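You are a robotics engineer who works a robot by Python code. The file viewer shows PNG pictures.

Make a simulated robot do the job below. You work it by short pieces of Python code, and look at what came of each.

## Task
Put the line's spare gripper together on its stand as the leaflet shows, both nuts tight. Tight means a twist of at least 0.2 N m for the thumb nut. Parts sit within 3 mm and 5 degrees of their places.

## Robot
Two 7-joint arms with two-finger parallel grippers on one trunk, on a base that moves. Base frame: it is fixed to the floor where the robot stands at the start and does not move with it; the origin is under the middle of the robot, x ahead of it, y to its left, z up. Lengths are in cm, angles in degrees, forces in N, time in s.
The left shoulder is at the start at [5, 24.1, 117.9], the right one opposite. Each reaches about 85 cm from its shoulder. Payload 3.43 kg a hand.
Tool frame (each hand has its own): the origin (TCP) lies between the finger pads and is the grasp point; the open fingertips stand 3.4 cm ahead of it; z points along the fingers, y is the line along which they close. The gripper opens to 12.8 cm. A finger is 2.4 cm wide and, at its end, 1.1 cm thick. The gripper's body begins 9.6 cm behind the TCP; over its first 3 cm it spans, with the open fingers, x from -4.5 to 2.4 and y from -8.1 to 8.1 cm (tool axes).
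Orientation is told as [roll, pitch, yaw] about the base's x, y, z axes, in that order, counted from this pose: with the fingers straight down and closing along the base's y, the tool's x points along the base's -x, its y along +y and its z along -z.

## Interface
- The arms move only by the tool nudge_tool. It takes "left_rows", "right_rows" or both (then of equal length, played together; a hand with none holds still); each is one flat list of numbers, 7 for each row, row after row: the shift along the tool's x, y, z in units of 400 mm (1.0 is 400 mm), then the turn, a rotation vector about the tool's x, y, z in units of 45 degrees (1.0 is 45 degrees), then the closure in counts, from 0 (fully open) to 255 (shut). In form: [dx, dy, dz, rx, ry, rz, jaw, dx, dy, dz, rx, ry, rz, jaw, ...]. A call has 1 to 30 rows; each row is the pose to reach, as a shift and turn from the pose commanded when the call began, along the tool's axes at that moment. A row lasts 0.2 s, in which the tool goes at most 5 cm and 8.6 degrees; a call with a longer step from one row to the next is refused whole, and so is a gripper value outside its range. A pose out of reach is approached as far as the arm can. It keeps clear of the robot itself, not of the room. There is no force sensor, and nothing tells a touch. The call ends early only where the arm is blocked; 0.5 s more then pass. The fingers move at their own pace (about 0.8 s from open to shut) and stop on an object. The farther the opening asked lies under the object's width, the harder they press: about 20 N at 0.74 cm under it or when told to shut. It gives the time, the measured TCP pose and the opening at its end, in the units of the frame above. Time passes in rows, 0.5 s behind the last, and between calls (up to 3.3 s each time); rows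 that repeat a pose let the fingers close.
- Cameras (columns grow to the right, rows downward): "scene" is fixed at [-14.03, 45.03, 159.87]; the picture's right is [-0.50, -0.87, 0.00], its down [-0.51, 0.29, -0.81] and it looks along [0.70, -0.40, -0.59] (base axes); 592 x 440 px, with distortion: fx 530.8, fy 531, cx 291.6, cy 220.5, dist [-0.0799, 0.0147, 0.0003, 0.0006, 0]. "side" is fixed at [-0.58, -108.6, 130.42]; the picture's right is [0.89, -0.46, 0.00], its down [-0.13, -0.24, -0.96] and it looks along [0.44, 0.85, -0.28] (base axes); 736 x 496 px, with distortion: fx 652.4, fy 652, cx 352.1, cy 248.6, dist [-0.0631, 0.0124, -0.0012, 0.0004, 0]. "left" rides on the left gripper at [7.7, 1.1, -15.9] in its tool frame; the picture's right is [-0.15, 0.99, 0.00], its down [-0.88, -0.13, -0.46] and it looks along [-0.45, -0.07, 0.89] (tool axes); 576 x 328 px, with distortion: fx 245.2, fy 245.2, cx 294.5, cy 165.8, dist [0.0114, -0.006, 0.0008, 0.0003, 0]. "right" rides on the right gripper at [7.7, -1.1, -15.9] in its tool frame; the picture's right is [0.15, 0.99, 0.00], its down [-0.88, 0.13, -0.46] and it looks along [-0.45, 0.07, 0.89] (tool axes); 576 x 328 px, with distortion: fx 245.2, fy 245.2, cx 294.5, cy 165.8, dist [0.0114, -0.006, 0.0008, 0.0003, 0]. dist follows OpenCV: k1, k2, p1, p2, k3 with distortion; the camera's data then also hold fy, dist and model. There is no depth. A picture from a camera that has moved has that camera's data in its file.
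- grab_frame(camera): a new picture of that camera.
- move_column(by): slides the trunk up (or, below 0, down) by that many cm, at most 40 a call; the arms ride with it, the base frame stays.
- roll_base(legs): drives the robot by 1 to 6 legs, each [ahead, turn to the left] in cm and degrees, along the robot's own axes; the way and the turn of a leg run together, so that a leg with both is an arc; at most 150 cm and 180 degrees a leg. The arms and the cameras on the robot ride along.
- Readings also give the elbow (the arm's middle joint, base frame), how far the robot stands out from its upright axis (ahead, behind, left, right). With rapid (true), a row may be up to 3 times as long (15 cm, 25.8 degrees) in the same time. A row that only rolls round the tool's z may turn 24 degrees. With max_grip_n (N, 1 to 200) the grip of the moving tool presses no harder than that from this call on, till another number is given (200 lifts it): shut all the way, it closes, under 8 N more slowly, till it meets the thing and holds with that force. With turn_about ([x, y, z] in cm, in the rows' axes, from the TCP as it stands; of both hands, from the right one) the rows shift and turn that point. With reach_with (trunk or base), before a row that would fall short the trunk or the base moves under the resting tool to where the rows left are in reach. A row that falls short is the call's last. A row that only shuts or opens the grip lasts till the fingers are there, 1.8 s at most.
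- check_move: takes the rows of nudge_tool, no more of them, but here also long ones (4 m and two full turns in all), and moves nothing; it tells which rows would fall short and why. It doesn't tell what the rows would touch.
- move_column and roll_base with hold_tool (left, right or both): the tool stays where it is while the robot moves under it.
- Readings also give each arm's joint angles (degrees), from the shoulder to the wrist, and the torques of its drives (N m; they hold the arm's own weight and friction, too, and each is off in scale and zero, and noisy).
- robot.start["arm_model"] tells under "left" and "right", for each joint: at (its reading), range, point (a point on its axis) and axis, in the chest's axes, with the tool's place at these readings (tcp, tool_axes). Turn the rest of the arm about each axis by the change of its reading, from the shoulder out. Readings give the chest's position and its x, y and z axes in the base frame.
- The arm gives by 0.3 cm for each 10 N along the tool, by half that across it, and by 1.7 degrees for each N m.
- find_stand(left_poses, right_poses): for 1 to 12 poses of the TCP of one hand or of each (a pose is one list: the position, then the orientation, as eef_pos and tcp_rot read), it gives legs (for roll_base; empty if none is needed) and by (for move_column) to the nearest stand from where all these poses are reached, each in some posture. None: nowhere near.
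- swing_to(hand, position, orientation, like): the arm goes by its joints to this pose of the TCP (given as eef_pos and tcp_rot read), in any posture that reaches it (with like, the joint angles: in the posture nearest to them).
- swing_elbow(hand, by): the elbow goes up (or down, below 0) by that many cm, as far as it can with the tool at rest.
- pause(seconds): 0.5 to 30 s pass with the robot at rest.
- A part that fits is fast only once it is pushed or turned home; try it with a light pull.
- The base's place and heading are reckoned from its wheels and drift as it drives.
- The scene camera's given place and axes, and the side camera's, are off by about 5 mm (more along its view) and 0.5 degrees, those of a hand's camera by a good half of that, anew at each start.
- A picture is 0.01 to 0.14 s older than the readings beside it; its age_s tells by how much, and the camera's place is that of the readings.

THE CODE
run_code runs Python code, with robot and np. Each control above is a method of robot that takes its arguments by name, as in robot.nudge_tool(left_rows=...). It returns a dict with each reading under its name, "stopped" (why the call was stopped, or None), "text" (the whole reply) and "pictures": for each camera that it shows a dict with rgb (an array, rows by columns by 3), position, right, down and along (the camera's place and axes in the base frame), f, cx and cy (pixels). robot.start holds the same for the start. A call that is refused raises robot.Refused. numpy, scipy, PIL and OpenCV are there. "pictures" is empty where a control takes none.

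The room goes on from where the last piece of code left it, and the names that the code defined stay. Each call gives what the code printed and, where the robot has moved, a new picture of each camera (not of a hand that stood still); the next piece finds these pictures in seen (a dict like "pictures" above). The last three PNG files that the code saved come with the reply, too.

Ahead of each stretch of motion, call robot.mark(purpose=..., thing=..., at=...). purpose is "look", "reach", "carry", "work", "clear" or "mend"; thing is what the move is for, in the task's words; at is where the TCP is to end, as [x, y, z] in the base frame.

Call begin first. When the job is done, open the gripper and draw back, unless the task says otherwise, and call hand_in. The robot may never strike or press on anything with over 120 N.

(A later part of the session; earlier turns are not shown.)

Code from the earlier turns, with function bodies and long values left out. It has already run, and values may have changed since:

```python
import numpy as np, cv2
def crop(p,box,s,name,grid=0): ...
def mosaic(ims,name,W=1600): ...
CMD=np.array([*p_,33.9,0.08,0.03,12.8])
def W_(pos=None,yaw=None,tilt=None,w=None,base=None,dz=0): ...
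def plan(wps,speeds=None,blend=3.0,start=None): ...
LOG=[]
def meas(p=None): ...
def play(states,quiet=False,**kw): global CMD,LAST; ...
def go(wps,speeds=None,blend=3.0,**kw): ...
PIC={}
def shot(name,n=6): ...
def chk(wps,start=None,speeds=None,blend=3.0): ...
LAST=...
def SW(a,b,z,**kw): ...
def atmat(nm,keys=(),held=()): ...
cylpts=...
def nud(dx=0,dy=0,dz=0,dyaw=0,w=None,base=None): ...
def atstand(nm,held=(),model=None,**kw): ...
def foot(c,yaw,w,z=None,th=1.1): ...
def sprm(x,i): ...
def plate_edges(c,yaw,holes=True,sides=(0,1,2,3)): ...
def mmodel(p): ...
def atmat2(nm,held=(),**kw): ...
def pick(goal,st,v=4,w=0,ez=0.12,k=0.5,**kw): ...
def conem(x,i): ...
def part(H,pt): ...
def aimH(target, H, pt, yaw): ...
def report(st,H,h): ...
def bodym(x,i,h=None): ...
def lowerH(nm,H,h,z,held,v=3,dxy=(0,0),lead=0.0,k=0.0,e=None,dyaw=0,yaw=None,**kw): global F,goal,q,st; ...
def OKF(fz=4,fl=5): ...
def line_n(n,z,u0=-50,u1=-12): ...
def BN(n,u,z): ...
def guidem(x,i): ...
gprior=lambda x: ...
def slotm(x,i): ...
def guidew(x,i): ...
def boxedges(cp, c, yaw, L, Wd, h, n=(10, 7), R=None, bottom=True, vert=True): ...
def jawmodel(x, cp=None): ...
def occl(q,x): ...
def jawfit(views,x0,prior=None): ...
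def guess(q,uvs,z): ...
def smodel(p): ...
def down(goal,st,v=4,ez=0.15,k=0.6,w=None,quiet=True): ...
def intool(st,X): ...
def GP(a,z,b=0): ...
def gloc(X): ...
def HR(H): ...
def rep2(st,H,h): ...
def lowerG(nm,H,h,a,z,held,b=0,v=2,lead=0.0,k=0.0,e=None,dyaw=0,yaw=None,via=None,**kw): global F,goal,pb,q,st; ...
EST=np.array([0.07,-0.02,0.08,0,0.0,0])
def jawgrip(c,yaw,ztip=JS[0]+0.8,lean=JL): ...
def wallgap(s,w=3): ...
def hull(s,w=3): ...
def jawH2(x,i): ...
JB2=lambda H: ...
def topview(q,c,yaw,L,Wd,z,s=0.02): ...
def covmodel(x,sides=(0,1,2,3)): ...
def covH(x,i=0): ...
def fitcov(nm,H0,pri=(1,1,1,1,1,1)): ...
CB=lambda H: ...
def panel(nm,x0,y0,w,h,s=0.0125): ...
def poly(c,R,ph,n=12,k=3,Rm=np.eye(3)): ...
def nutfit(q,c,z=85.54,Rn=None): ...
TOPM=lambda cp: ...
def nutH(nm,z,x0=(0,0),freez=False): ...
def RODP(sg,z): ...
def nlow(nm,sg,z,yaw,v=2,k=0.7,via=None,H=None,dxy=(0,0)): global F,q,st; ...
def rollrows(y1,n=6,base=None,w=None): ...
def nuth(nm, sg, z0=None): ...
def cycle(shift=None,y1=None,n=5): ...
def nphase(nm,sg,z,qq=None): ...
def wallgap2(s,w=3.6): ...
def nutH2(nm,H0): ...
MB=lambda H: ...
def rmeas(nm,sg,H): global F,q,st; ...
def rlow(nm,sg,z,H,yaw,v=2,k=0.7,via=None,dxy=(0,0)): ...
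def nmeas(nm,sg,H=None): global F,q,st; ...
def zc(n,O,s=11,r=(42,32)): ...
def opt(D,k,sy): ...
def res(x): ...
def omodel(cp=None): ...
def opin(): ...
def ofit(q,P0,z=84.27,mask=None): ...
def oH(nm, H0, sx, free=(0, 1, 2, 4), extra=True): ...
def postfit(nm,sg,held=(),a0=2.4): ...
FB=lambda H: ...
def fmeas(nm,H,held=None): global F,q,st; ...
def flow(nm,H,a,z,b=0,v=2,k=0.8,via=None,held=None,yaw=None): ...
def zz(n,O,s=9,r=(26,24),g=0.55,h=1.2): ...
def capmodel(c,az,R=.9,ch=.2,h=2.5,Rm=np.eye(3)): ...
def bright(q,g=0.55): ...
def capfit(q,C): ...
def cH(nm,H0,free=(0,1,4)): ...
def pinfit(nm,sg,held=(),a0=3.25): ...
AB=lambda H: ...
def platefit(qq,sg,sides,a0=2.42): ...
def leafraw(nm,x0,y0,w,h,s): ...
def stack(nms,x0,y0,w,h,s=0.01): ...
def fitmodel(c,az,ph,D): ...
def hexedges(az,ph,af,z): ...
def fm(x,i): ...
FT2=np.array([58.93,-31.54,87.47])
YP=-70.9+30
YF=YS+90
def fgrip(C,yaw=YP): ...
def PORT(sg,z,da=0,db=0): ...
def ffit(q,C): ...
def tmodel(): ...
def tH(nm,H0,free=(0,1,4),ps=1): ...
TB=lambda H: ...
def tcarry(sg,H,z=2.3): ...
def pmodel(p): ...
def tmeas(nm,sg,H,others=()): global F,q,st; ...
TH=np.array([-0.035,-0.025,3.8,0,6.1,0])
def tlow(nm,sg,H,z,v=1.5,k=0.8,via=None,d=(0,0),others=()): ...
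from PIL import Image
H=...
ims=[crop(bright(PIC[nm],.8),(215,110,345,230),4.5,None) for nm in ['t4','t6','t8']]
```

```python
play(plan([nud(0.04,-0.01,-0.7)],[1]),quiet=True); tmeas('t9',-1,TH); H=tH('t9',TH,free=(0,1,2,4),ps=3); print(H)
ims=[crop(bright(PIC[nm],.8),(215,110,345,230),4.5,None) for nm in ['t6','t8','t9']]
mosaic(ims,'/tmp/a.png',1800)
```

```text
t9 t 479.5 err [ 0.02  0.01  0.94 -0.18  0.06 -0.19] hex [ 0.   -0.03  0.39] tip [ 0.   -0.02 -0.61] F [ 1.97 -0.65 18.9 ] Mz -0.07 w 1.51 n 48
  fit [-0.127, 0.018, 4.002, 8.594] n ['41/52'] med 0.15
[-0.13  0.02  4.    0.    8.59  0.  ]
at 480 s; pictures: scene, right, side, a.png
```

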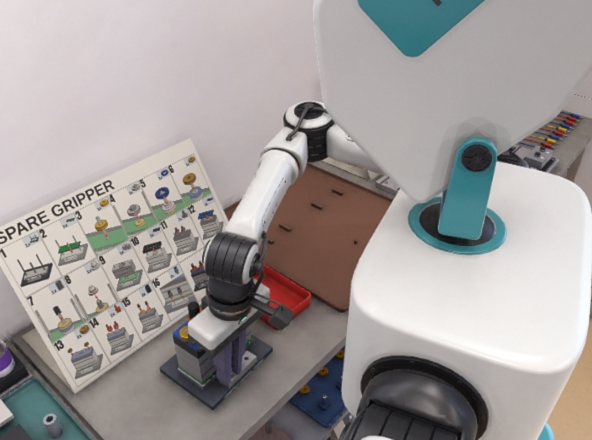

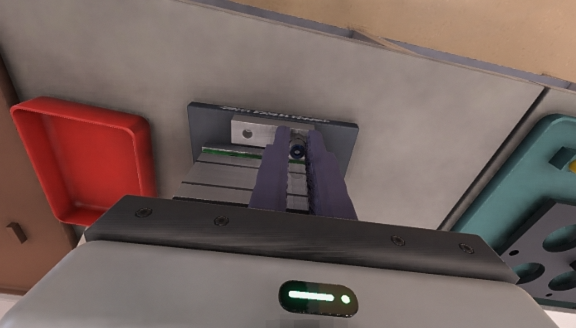

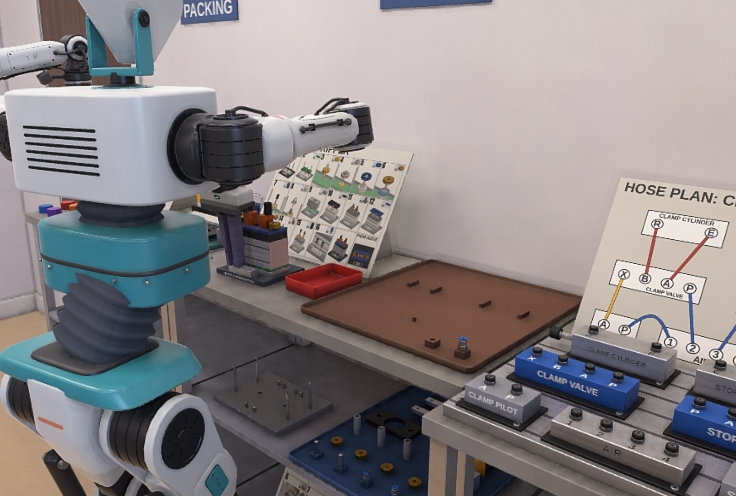

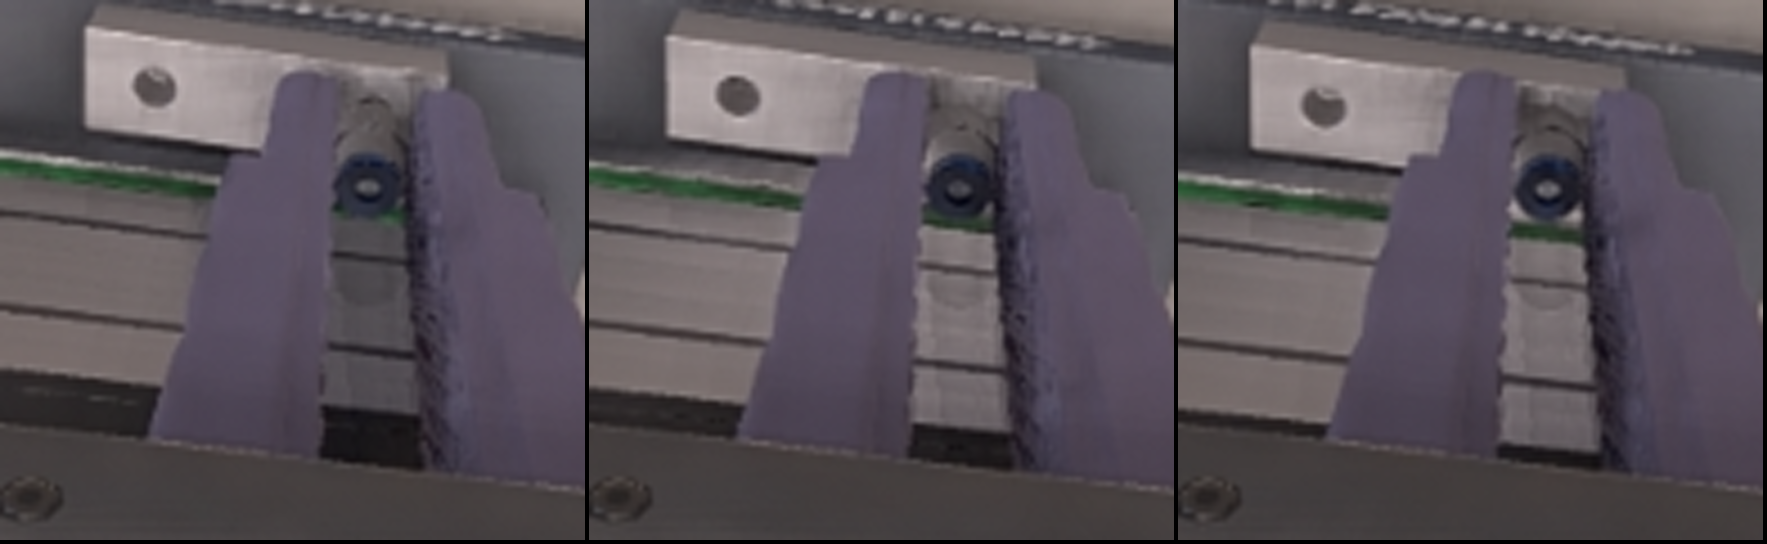

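```python
play(plan([nud(0.03,0,-0.35)],[1]),quiet=True); tmeas('t10',-1,TH); H=tH('t10',TH,free=(0,1,2,4),ps=3); print(H)
ims=[crop(bright(PIC[nm],.8),(215,110,345,230),4.5,None) for nm in ['t8','t9','t10']]
mosaic(ims,'/tmp/a.png',1800)
```

```text
t10 t 480.4 err [ 0.01  0.04  1.29 -0.16  0.04 -0.16] hex [ 0.01 -0.03  0.39] tip [ 0.01 -0.03 -0.61] F [ 4.3  -1.87 25.11] Mz -0.06 w 1.48 n 49
  fit [-0.147, 0.026, 4.022, 8.372] n ['47/52'] med 0.19
[-0.15  0.03  4.02  0.    8.37  0.  ]
at 480 s; pictures: scene, side, a.png
```

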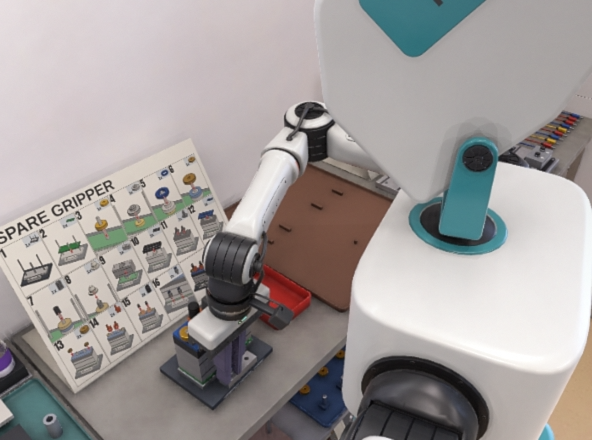

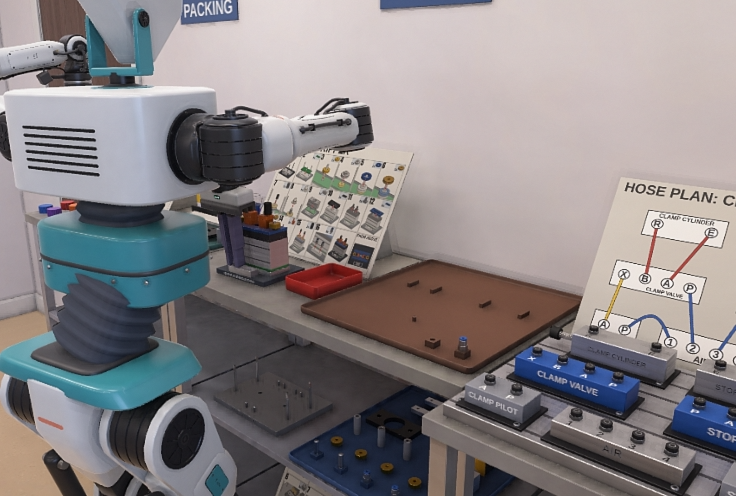

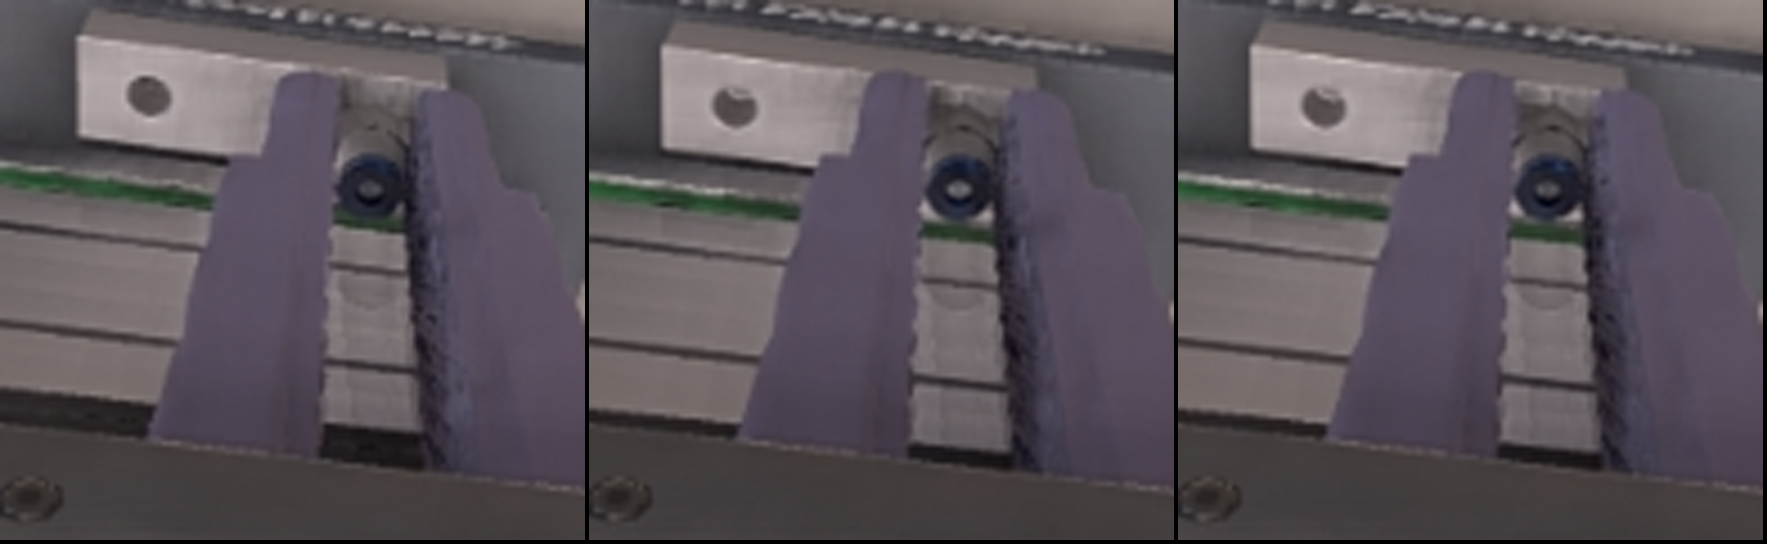

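```python
play(plan([nud(-0.03,0.01,1.48)],[2.5]),quiet=True); tmeas('t11',-1,TH); H=tH('t11',TH,free=(0,1,2,4),ps=3); print(H)
ims=[crop(bright(PIC[nm],.8),(215,110,345,230),4.5,None) for nm in ['t9','t10','t11']]
mosaic(ims,'/tmp/a.png',1800)
```

```text
t11 t 481.6 err [ 0.04 -0.01 -0.19 -0.19  0.1   0.03] hex [ 0.02 -0.02  0.38] tip [ 0.02 -0.02 -0.62] F [-3.23  2.25 -8.5 ] Mz -0.07 w 1.48 n 49
  fit [-0.166, 0.023, 4.074, 8.508] n ['42/52'] med 0.14
[-0.17  0.02  4.07  0.    8.51  0.  ]
at 482 s; pictures: scene, side, a.png
```

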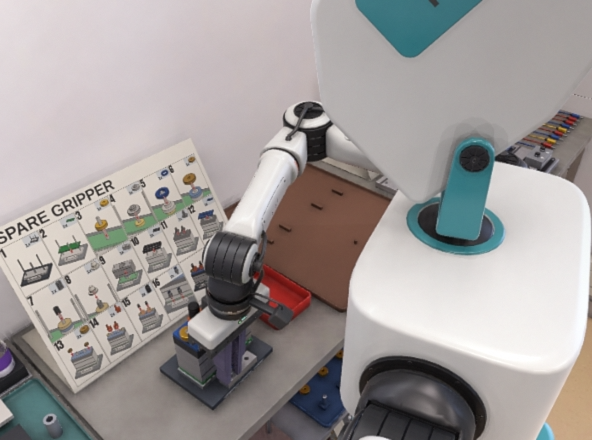

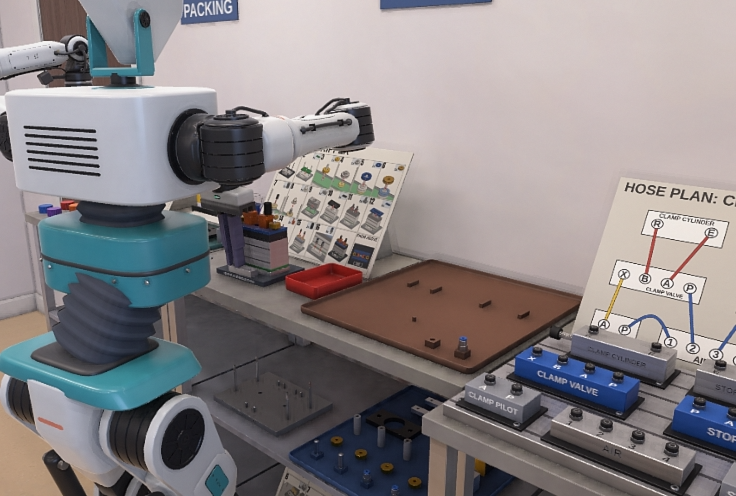

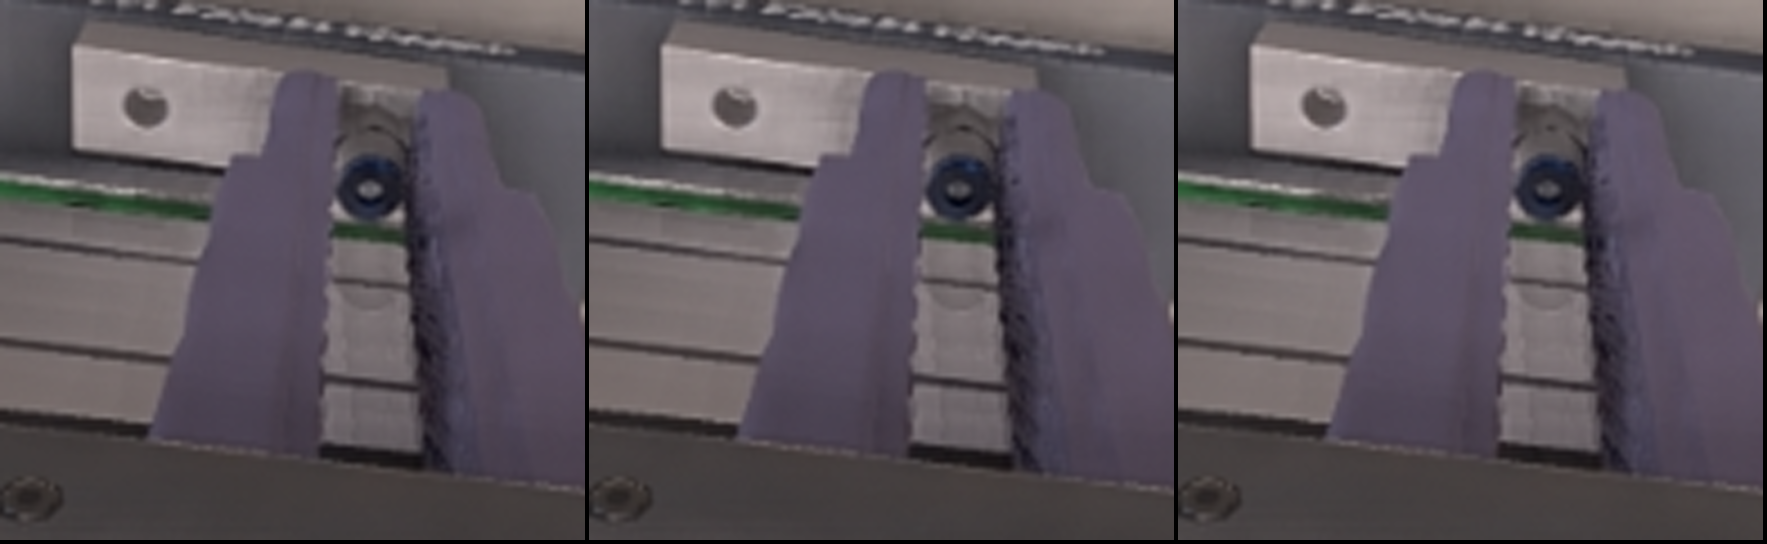

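```python
for c,m,r in LOG[-18:]: print(r['time'],c,m-c[:6],r['right_gripper_width'])
g=fgrip(FT2);print(g,EST)
```

```text
452.0 [ 81.97 -24.99  88.54 -67.25  -0.08   0.01   0.  ] [-0.11 -0.02  0.03 -0.42  0.02 -0.1 ] 1.67
456.6 [ 43.96  28.33 105.48 -67.41   0.     0.     0.  ] [ 0.01  0.12 -0.09 -0.27  0.02 -0.11] 1.67
457.3 [ 43.97  28.18 104.91 -67.41   0.74   0.31   0.  ] [ 0.09  0.13 -0.01 -0.25  0.08 -0.28] 1.67
458.8 [ 43.96  28.23 104.08 -67.41   0.74   0.31   0.  ] [ 0.09  0.07 -0.02 -0.22 -0.17 -0.28] 1.67
460.5 [ 44.01  28.17 102.14 -67.41   0.74   0.31   0.  ] [-0.02  0.08  0.37 -0.25  0.23 -0.27] 1.66
461.4 [ 44.01  28.17 102.5  -67.41   0.74   0.31   3.2 ] [ 0.04  0.2  -0.   -0.26  0.03 -0.3 ] 3.15
465.5 [ 56.69 -25.61  91.58 -40.9   -3.93  -4.54   3.  ] [ 0.06  0.01  0.26  0.09 -0.16 -0.1 ] 3.1
467.1 [ 56.65 -25.68  88.91 -41.15  -3.85  -4.46   3.  ] [-0.17  0.12  0.07 -0.24 -0.29 -0.05] 3.1
467.9 [ 56.65 -25.68  89.08 -41.15  -3.85  -4.46   0.  ] [-0.03  0.03  0.08 -0.24 -0.21 -0.03] 1.51
472.5 [39.26 25.18 92.18 22.59  2.33 -5.61  0.  ] [ 0.01  0.06 -0.17 -0.17 -0.03  0.09] 1.51
473.6 [39.31 25.17 91.72 22.59  2.34 -5.63  0.  ] [ 0.08  0.03 -0.13 -0.15 -0.04  0.11] 1.51
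474.9 [39.26 25.23 91.11 22.59  2.34 -5.63  0.  ] [ 0.11  0.13  0.06 -0.22 -0.02  0.03] 1.51
475.7 [39.26 25.3  91.11 22.59  2.34 -5.63  0.  ] [ 0.13 -0.09  0.06 -0.21 -0.29 -0.14] 1.51
476.8 [39.27 25.22 90.71 22.59  2.34 -5.63  0.  ] [ 0.08 -0.    0.29 -0.16 -0.27  0.03] 1.51
478.2 [39.27 25.17 90.11 22.59  2.34 -5.63  0.  ] [ 0.18  0.02  0.67 -0.22 -0.11 -0.14] 1.51
479.5 [39.28 25.13 89.41 22.59  2.34 -5.63  0.  ] [ 0.04  0.17  0.88 -0.14  0.13 -0.16] 1.51
480.4 [39.29 25.1  89.06 22.59  2.34 -5.63  0.  ] [ 0.03  0.2   1.24 -0.13  0.09 -0.14] 1.48
481.6 [39.29 25.13 90.54 22.59  2.34 -5.63  0.  ] [ 0.11  0.1  -0.3  -0.16  0.12  0.06] 1.48
[ 58.66 -31.31  89.08 -40.9   -3.93  -4.54] [ 0.07 -0.02  0.08  0.    0.    0.  ]
at 482 s; pictures: none, as the robot has not moved
```

```python
g=fgrip(FT2);gw=W_(g[:3],g[3],g[4:6],w=3.0)
s0=W_(w=3.0,dz=0.15)
wp=[W_(base=s0,dz=3.4),SW(10,-6.5,96.5,base=s0),W_([56.5,-6,97.5],-15,s0[4:6]*0.8,w=3.0),W_([g[0]-0.3,g[1]+2.5,96],g[3],g[4:6],w=3.0),W_(base=gw,dz=2.5)]
t=chk(wp+[gw],blend=[1.0,4,4,2,0]);print(t)
if t.startswith('every'):
    robot.mark(purpose='clear',thing='first fitting',at=[float(v) for v in wp[0][:3]])
    play(s0,quiet=True)
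    print(LAST['right_gripper_width'])
    robot.mark(purpose='reach',thing='second fitting',at=[float(v) for v in g[:3]])
    go(wp,[8,20,23,23,9],blend=[1.0,4,4,2])
    st,q=atmat('u0');q['mask']=PIC['u0']['mask'];x=ffit(q,FT2);print(x,st-CMD[:6]);Image.fromarray(ffit.im).save('/tmp/a.png')
```

```text
every row is in reach
2.99
t=486.8 rows=20 cmd [ 58.66 -31.31  91.58 -40.9   -3.93  -4.54   3.  ] err [-0.16  0.15  0.06 -0.18 -0.07  0.06] w 2.99 q [99.0, 122.5, -99.5, 122.9, -101.0, 89.6, -104.3] tau [-0.86, -2.06, 4.71, 0.5, -0.21, -0.09, 0.01]
  fit [58.76, -31.453, -71.22, 87.511] n ['68/72'] med 0.1
[ 58.76 -31.45 -71.22  87.51] [-0.16  0.15  0.06 -0.18 -0.07  0.06]
at 487 s; pictures: scene, right, side, a.png
```

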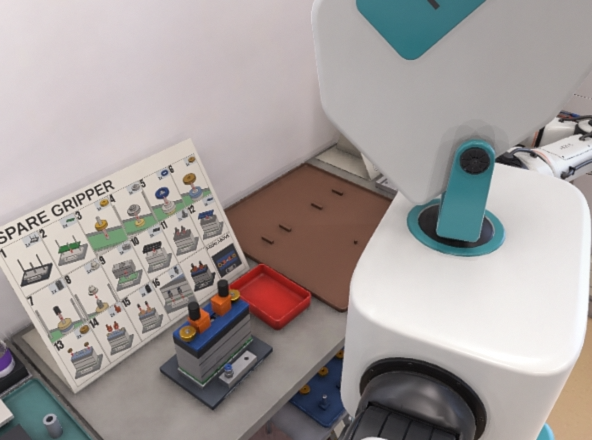

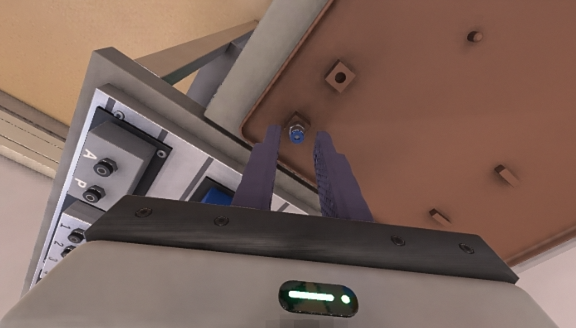

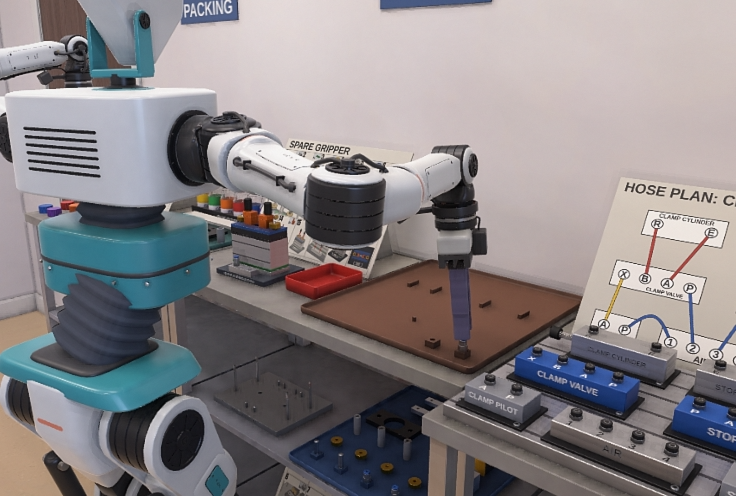

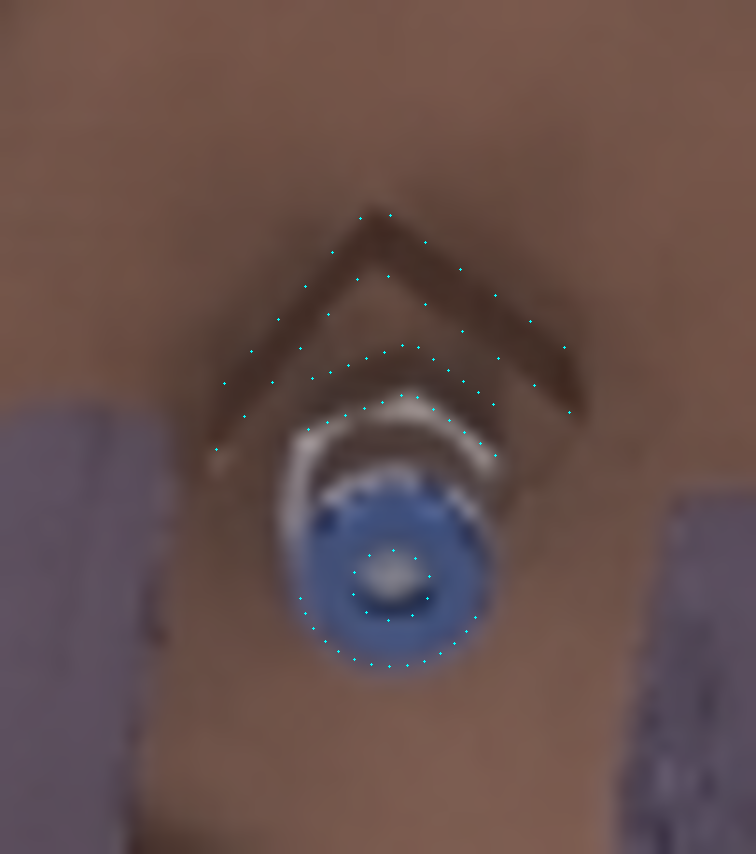

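```python
C2=np.array([x[0],x[1],87.48]);g=fgrip(C2,YP-0.2)
down(g,st,ez=0.05,k=0.8)
st,q=atmat('u1');q['mask']=PIC['u1']['mask'];x=ffit(q,C2);print(x,st-CMD[:6],st-g)
print('hex bottom in tool',intool(st,np.array([x[0],x[1],x[3]-2.1])))
Image.fromarray(ffit.im).save('/tmp/a.png')
```

```text
fit [58.834, -31.456, -69.816, 87.531] n ['70/72'] med 0.17
[ 58.83 -31.46 -69.82  87.53] [-0.11 -0.02  0.06 -0.01 -0.04  0.04] [ 0.02 -0.13  0.01  0.13  0.01 -0.01]
hex bottom in tool [0.07 0.13 3.69]
at 488 s; pictures: scene, right, side, a.png
```

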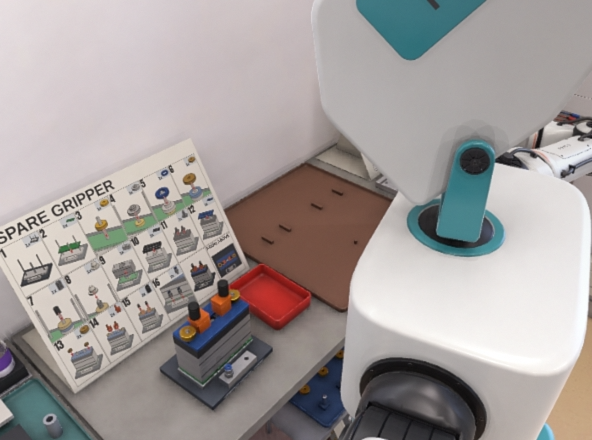

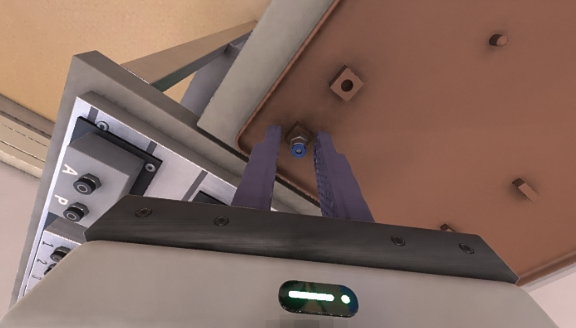

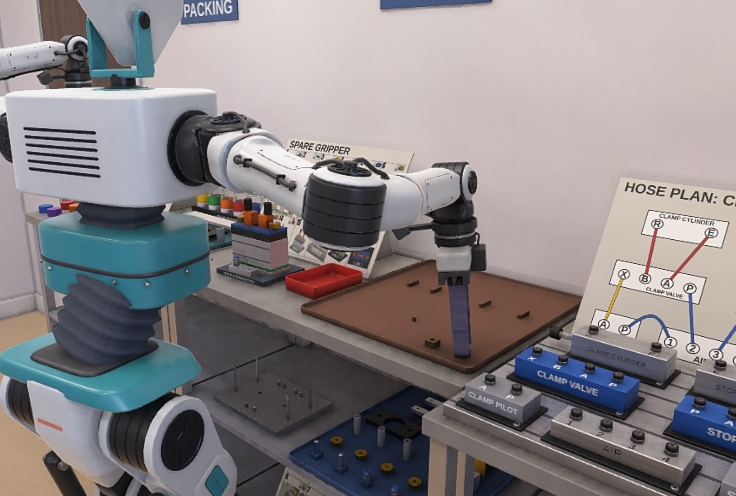

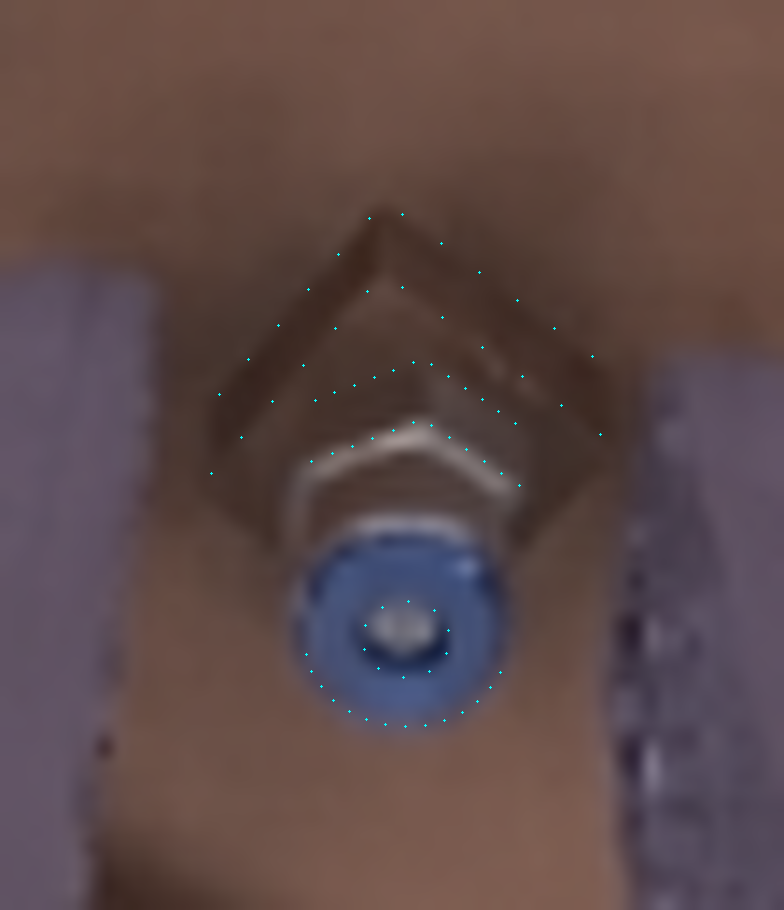

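```python
s=W_(w=0);s[:3]+=[0.05,0.11,0.07]
play(s,quiet=True)
p=shot('u2');print(LAST['right_gripper_width']);H2=tH('u2',TH);print(H2,tH('u2',TH,free=(0,1,2,4),ps=3));st=meas(p);print(st,st-CMD[:6])
print('t2..',[ (n,tH(n,TH,free=(0,1,2,4),ps=3)) for n in ('t2','t3')])
ims=[crop(bright(PIC[nm],.8),(245,110,345,190),6,None) for nm in ['t2','u2']]
mosaic(ims,'/tmp/a.png',1800)
```

```text
1.49
  fit [-0.009, 0.0, 7.598] n ['48/52'] med 0.24
  fit [-0.053, 0.012, 3.944, 8.273] n ['47/52'] med 0.18
[-0.01  0.    3.8   0.    7.6   0.  ] [-0.05  0.01  3.94  0.    8.27  0.  ]
[ 58.41 -31.24  89.34 -41.02  -4.16  -4.45] [-0.25 -0.01  0.22 -0.06 -0.27  0.12]
  fit [-0.037, -0.025, 3.818, 6.42] n ['45/52'] med 0.19
  fit [-0.028, -0.027, 3.794, 6.421] n ['45/52'] med 0.13
t2.. [('t2', array([-0.04, -0.03,  3.82,  0.  ,  6.42,  0.  ])), ('t3', array([-0.03, -0.03,  3.79,  0.  ,  6.42,  0.  ]))]
at 489 s; pictures: scene, right, side, a.png
```

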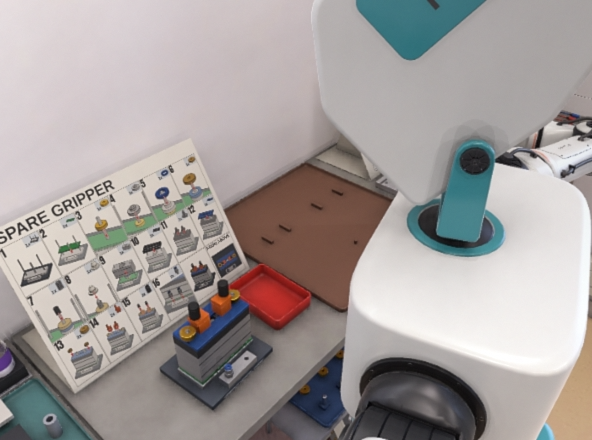

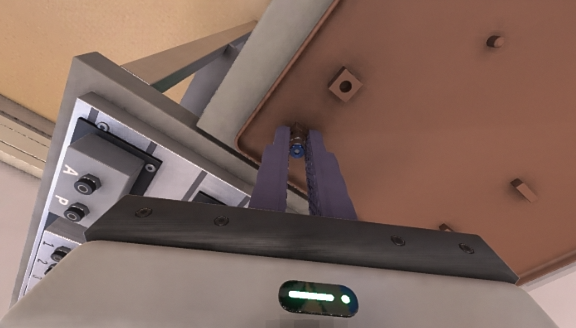

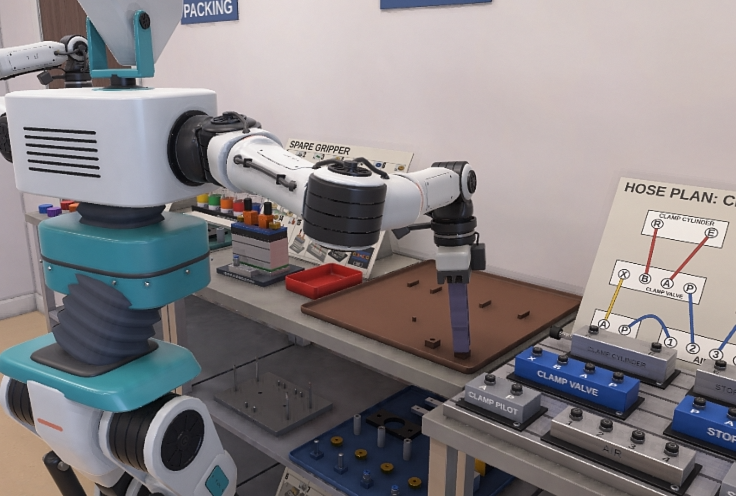

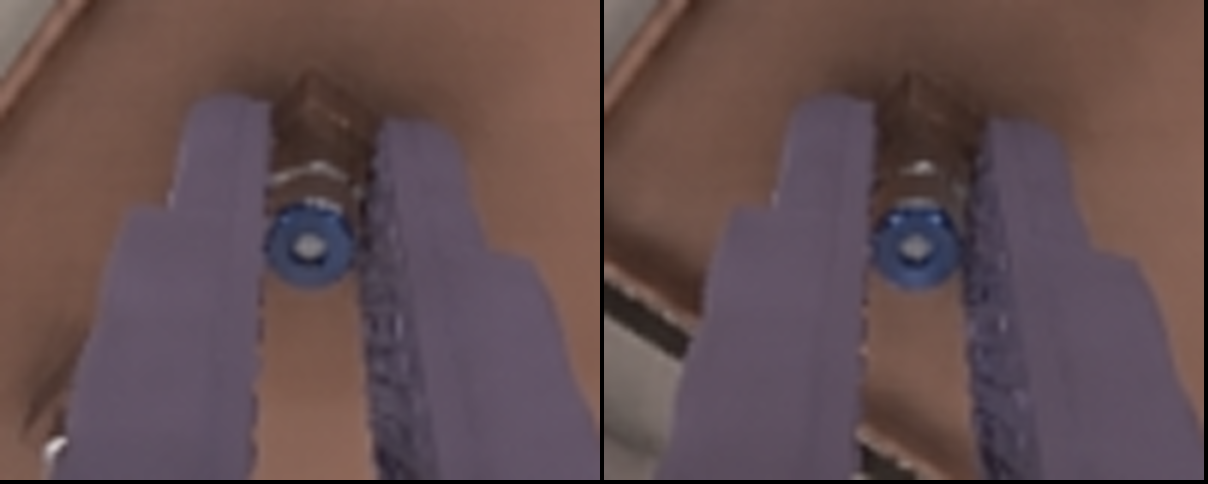

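```python
TH2=np.array([-0.045,0.0,3.86,0,6.4,0])
robot.mark(purpose='carry',thing='second fitting',at=[float(v) for v in aimH(PORT(1,.38),TH2,[0,0,0],YF)[:3]])
OTH=[cylpts(PORT(-1,.38),.85,2.2)]
if tcarry(1,TH2):
    REF=LAST
    tmeas('u3',1,TH2,OTH);print(tH('u3',TH2),tH('u3',TH2,free=(0,1,2,4),ps=3))
    ims=[crop(bright(PIC[nm],.8),(215,100,375,200),5,None) for nm in ['t3','u3']]
    mosaic(ims,'/tmp/a.png',1800)
```

```text
t=493.6 rows=21 cmd [40.92 21.1  92.25 22.59  2.46 -5.91  0.  ] err [-0.04  0.06 -0.06  0.02 -0.01  0.21] w 1.45 q [95.1, 17.0, -97.9, 115.6, -94.4, 84.2, -69.8] tau [18.67, 0.83, 5.06, 0.04, -0.16, 0.04, 0.04]
u3 t 493.6 err [ 0.03 -0.06  0.12 -0.02 -0.02  0.12] hex [ 0.02 -0.06  2.33] tip [ 0.02 -0.06  1.33] F [0. 0. 0.] Mz 0.04 w 1.45 n 39
  fit [-0.042, -0.002, 7.041] n ['47/52'] med 0.22
  fit [-0.073, 0.009, 4.022, 8.527] n ['47/52'] med 0.21
[-0.04 -0.    3.86  0.    7.04  0.  ] [-0.07  0.01  4.02  0.    8.53  0.  ]
at 494 s; pictures: scene, right, side, a.png
```

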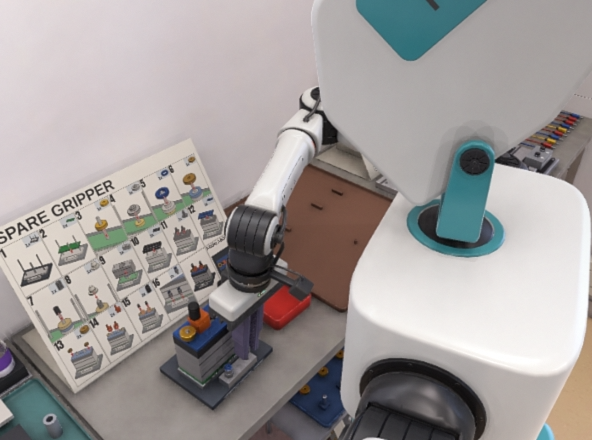

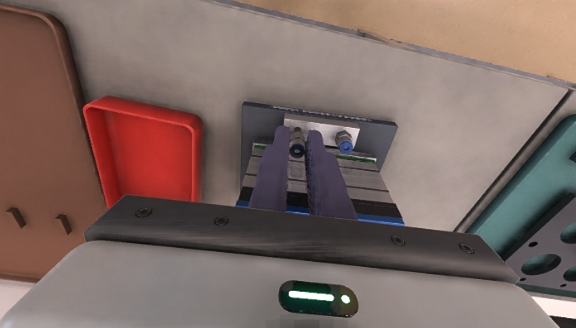

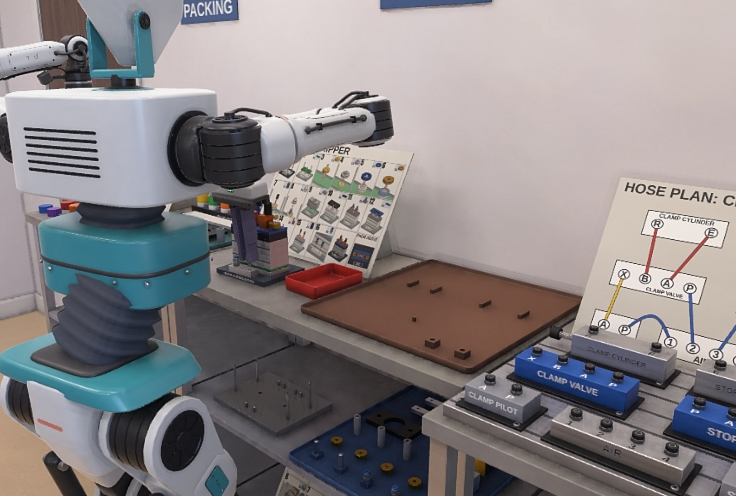

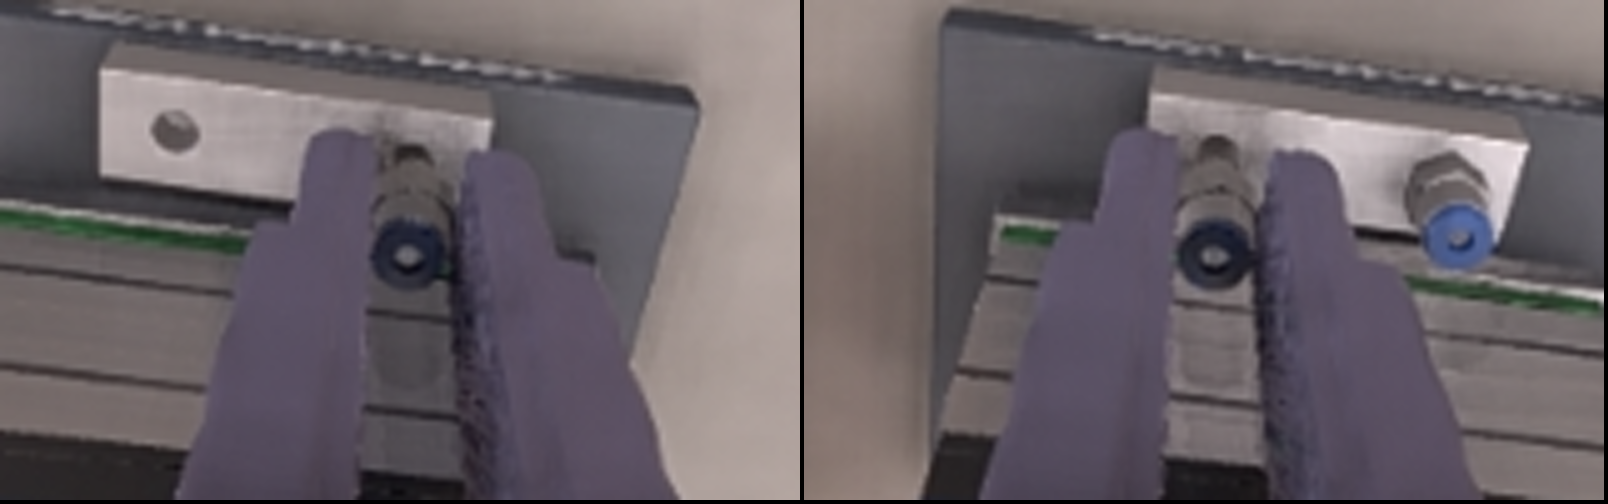

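```python
tlow('u4',1,TH2,1.15,v=1.5,k=0.8,via=[1.7],d=(0.0,-0.01),others=OTH);print(tH('u4',TH2),tH('u4',TH2,free=(0,1,2,4),ps=3))
ims=[crop(bright(PIC[nm],.8),(245,100,375,200),4.5,None) for nm in ['t7','u3','u4']]
mosaic(ims,'/tmp/a.png',1800)
```

```text
u4 t 495.1 err [-0.   -0.07  0.31 -0.09 -0.12  0.13] hex [ 0.   -0.07  1.35] tip [ 0.   -0.07  0.35] F [ 1.36 -1.32  3.16] Mz -0.06 w 1.45 n 34
  fit [-0.036, 0.026, 8.332] n ['42/52'] med 0.3
  fit [-0.073, 0.041, 4.0, 9.249] n ['43/52'] med 0.28
[-0.04  0.03  3.86  0.    8.33  0.  ] [-0.07  0.04  4.    0.    9.25  0.  ]
at 495 s; pictures: scene, right, side, a.png
```

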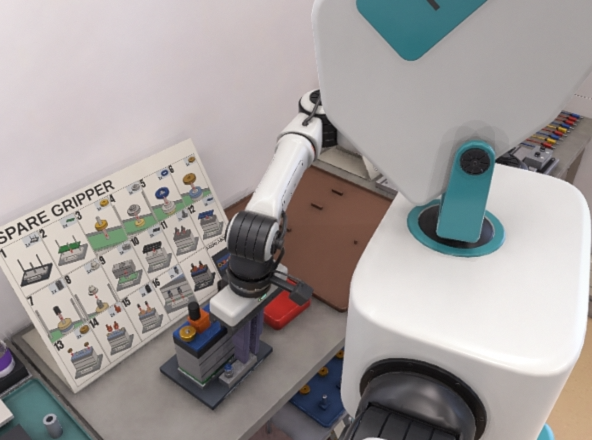

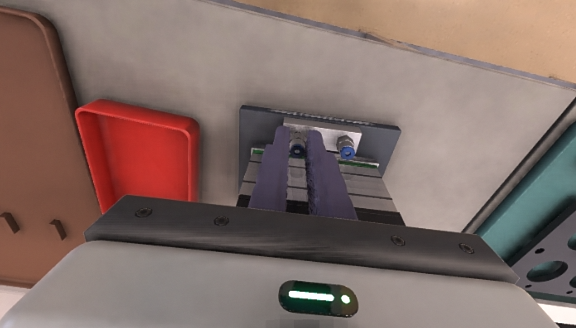

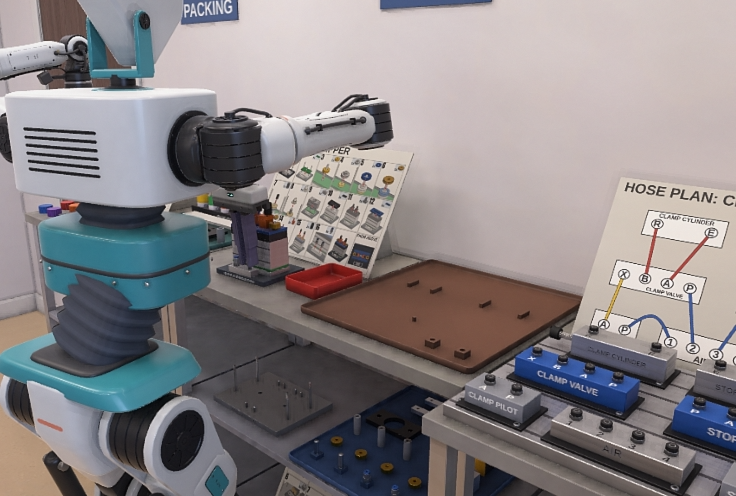

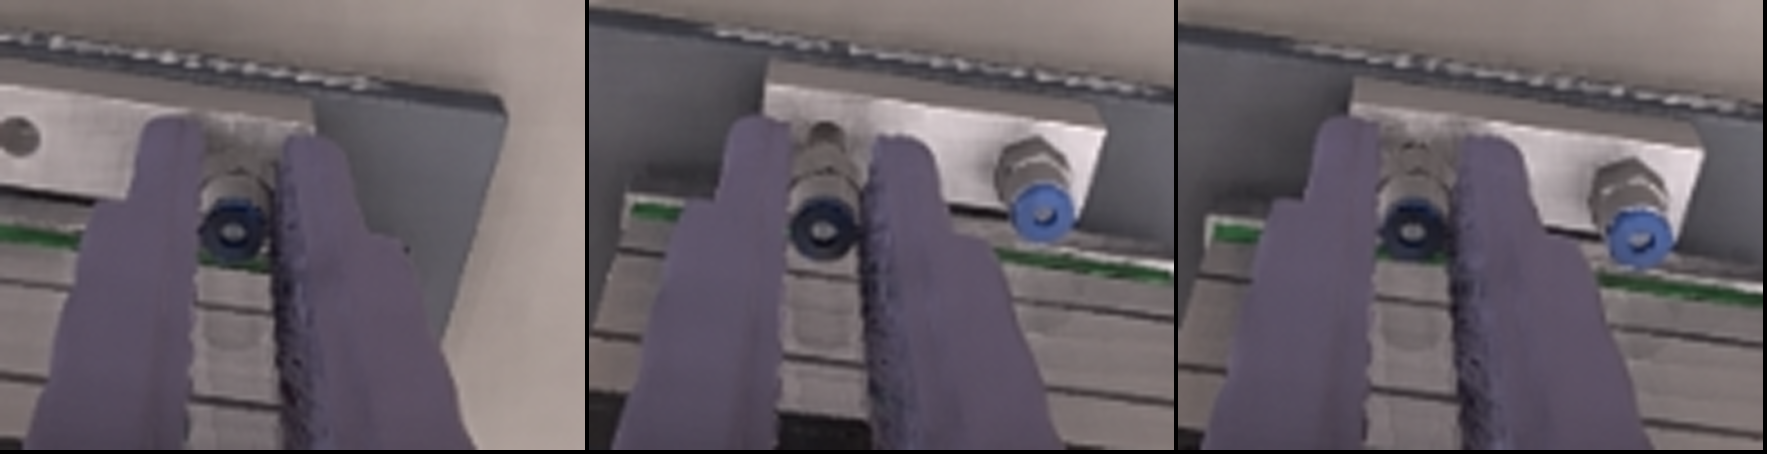

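```python
robot.mark(purpose='work',thing='second fitting',at=[float(v) for v in nud(0,0,-1.0)[:3]])
play(plan([nud(0.02,0.01,-0.6)],[1]),quiet=True); tmeas('u5',1,TH2,OTH);print(tH('u5',TH2,free=(0,1,2,4),ps=3))
ims=[crop(bright(PIC[nm],.8),(245,100,375,200),4.5,None) for nm in ['u3','u4','u5']]
mosaic(ims,'/tmp/a.png',1800)
```

```text
u5 t 496.5 err [-0.05 -0.06  0.52 -0.01 -0.06 -0.23] hex [ 0.01 -0.07  0.97] tip [ 0.01 -0.07 -0.03] F [ 3.97 -0.02 12.11] Mz 0.05 w 1.45 n 30
  fit [-0.128, 0.008, 4.036, 7.761] n ['42/52'] med 0.19
[-0.13  0.01  4.04  0.    7.76  0.  ]
at 496 s; pictures: scene, right, side, a.png
```

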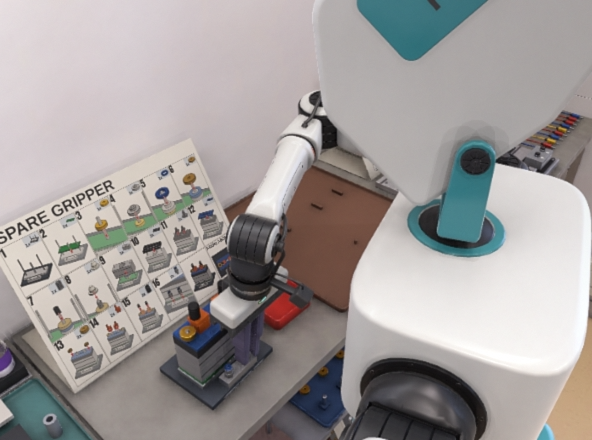

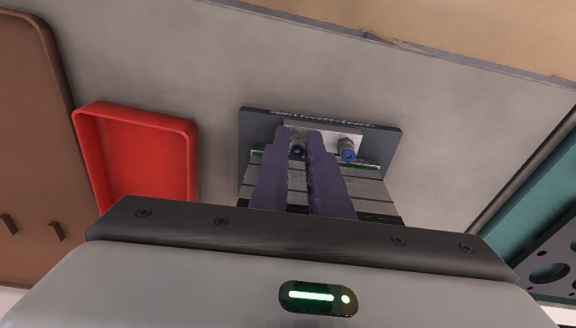

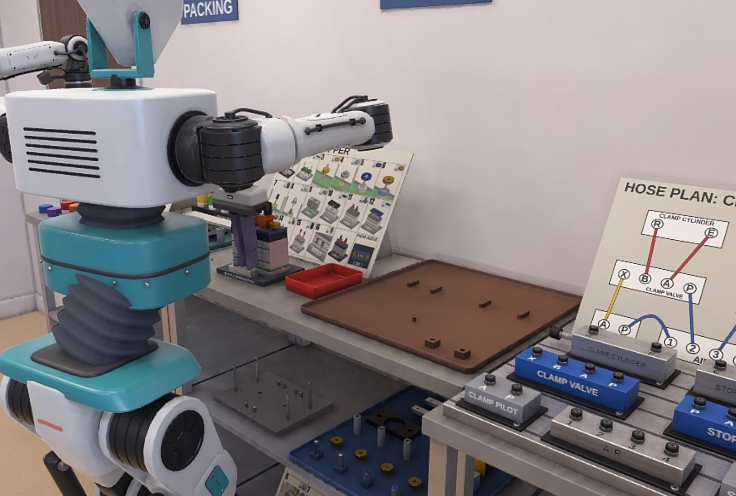

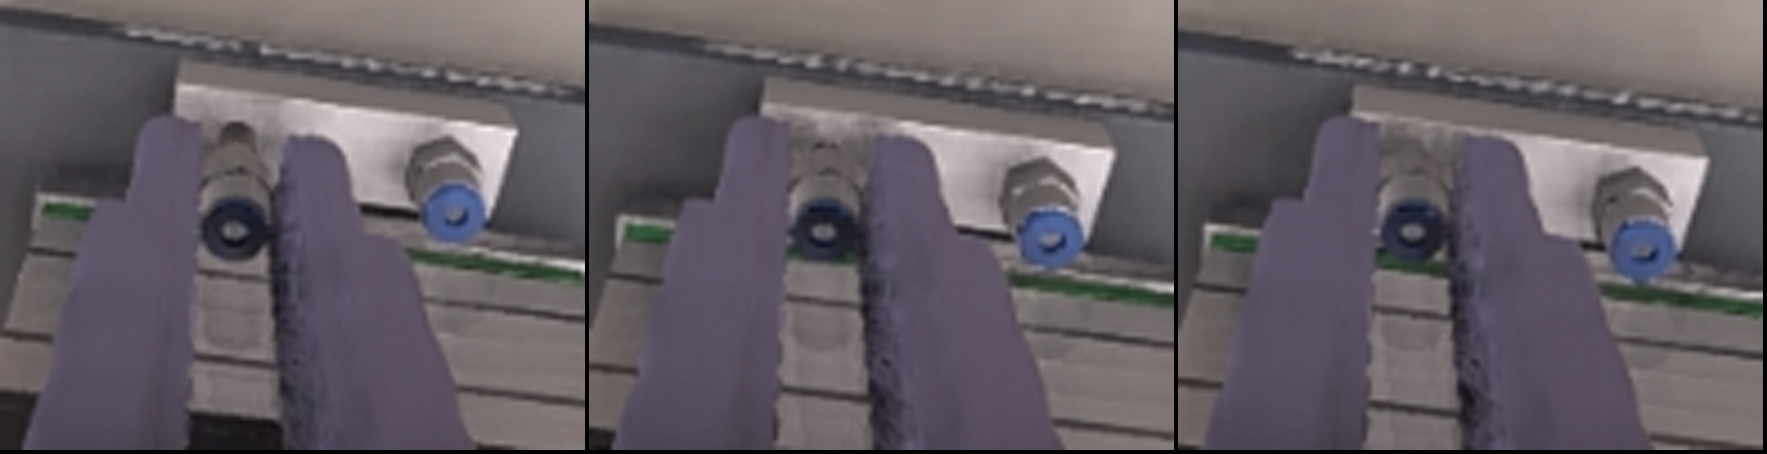

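```python
play(plan([nud(0.05,0.0,-1.15)],[1.2]),quiet=True); tmeas('u6',1,TH2,OTH);print(tH('u6',TH2,free=(0,1,2,4),ps=3))
ims=[crop(bright(PIC[nm],.8),(245,100,375,200),4.5,None) for nm in ['t10','u5','u6']]
mosaic(ims,'/tmp/a.png',1800)
```

```text
u6 t 498.0 err [-0.05 -0.05  1.07 -0.03  0.12 -0.04] hex [ 0.02 -0.08  0.36] tip [ 0.02 -0.08 -0.64] F [ 4.11 -2.15 24.24] Mz -0.05 w 1.47 n 25
  fit [-0.156, 0.02, 3.937, 7.86] n ['47/52'] med 0.12
[-0.16  0.02  3.94  0.    7.86  0.  ]
at 498 s; pictures: scene, right, side, a.png
```

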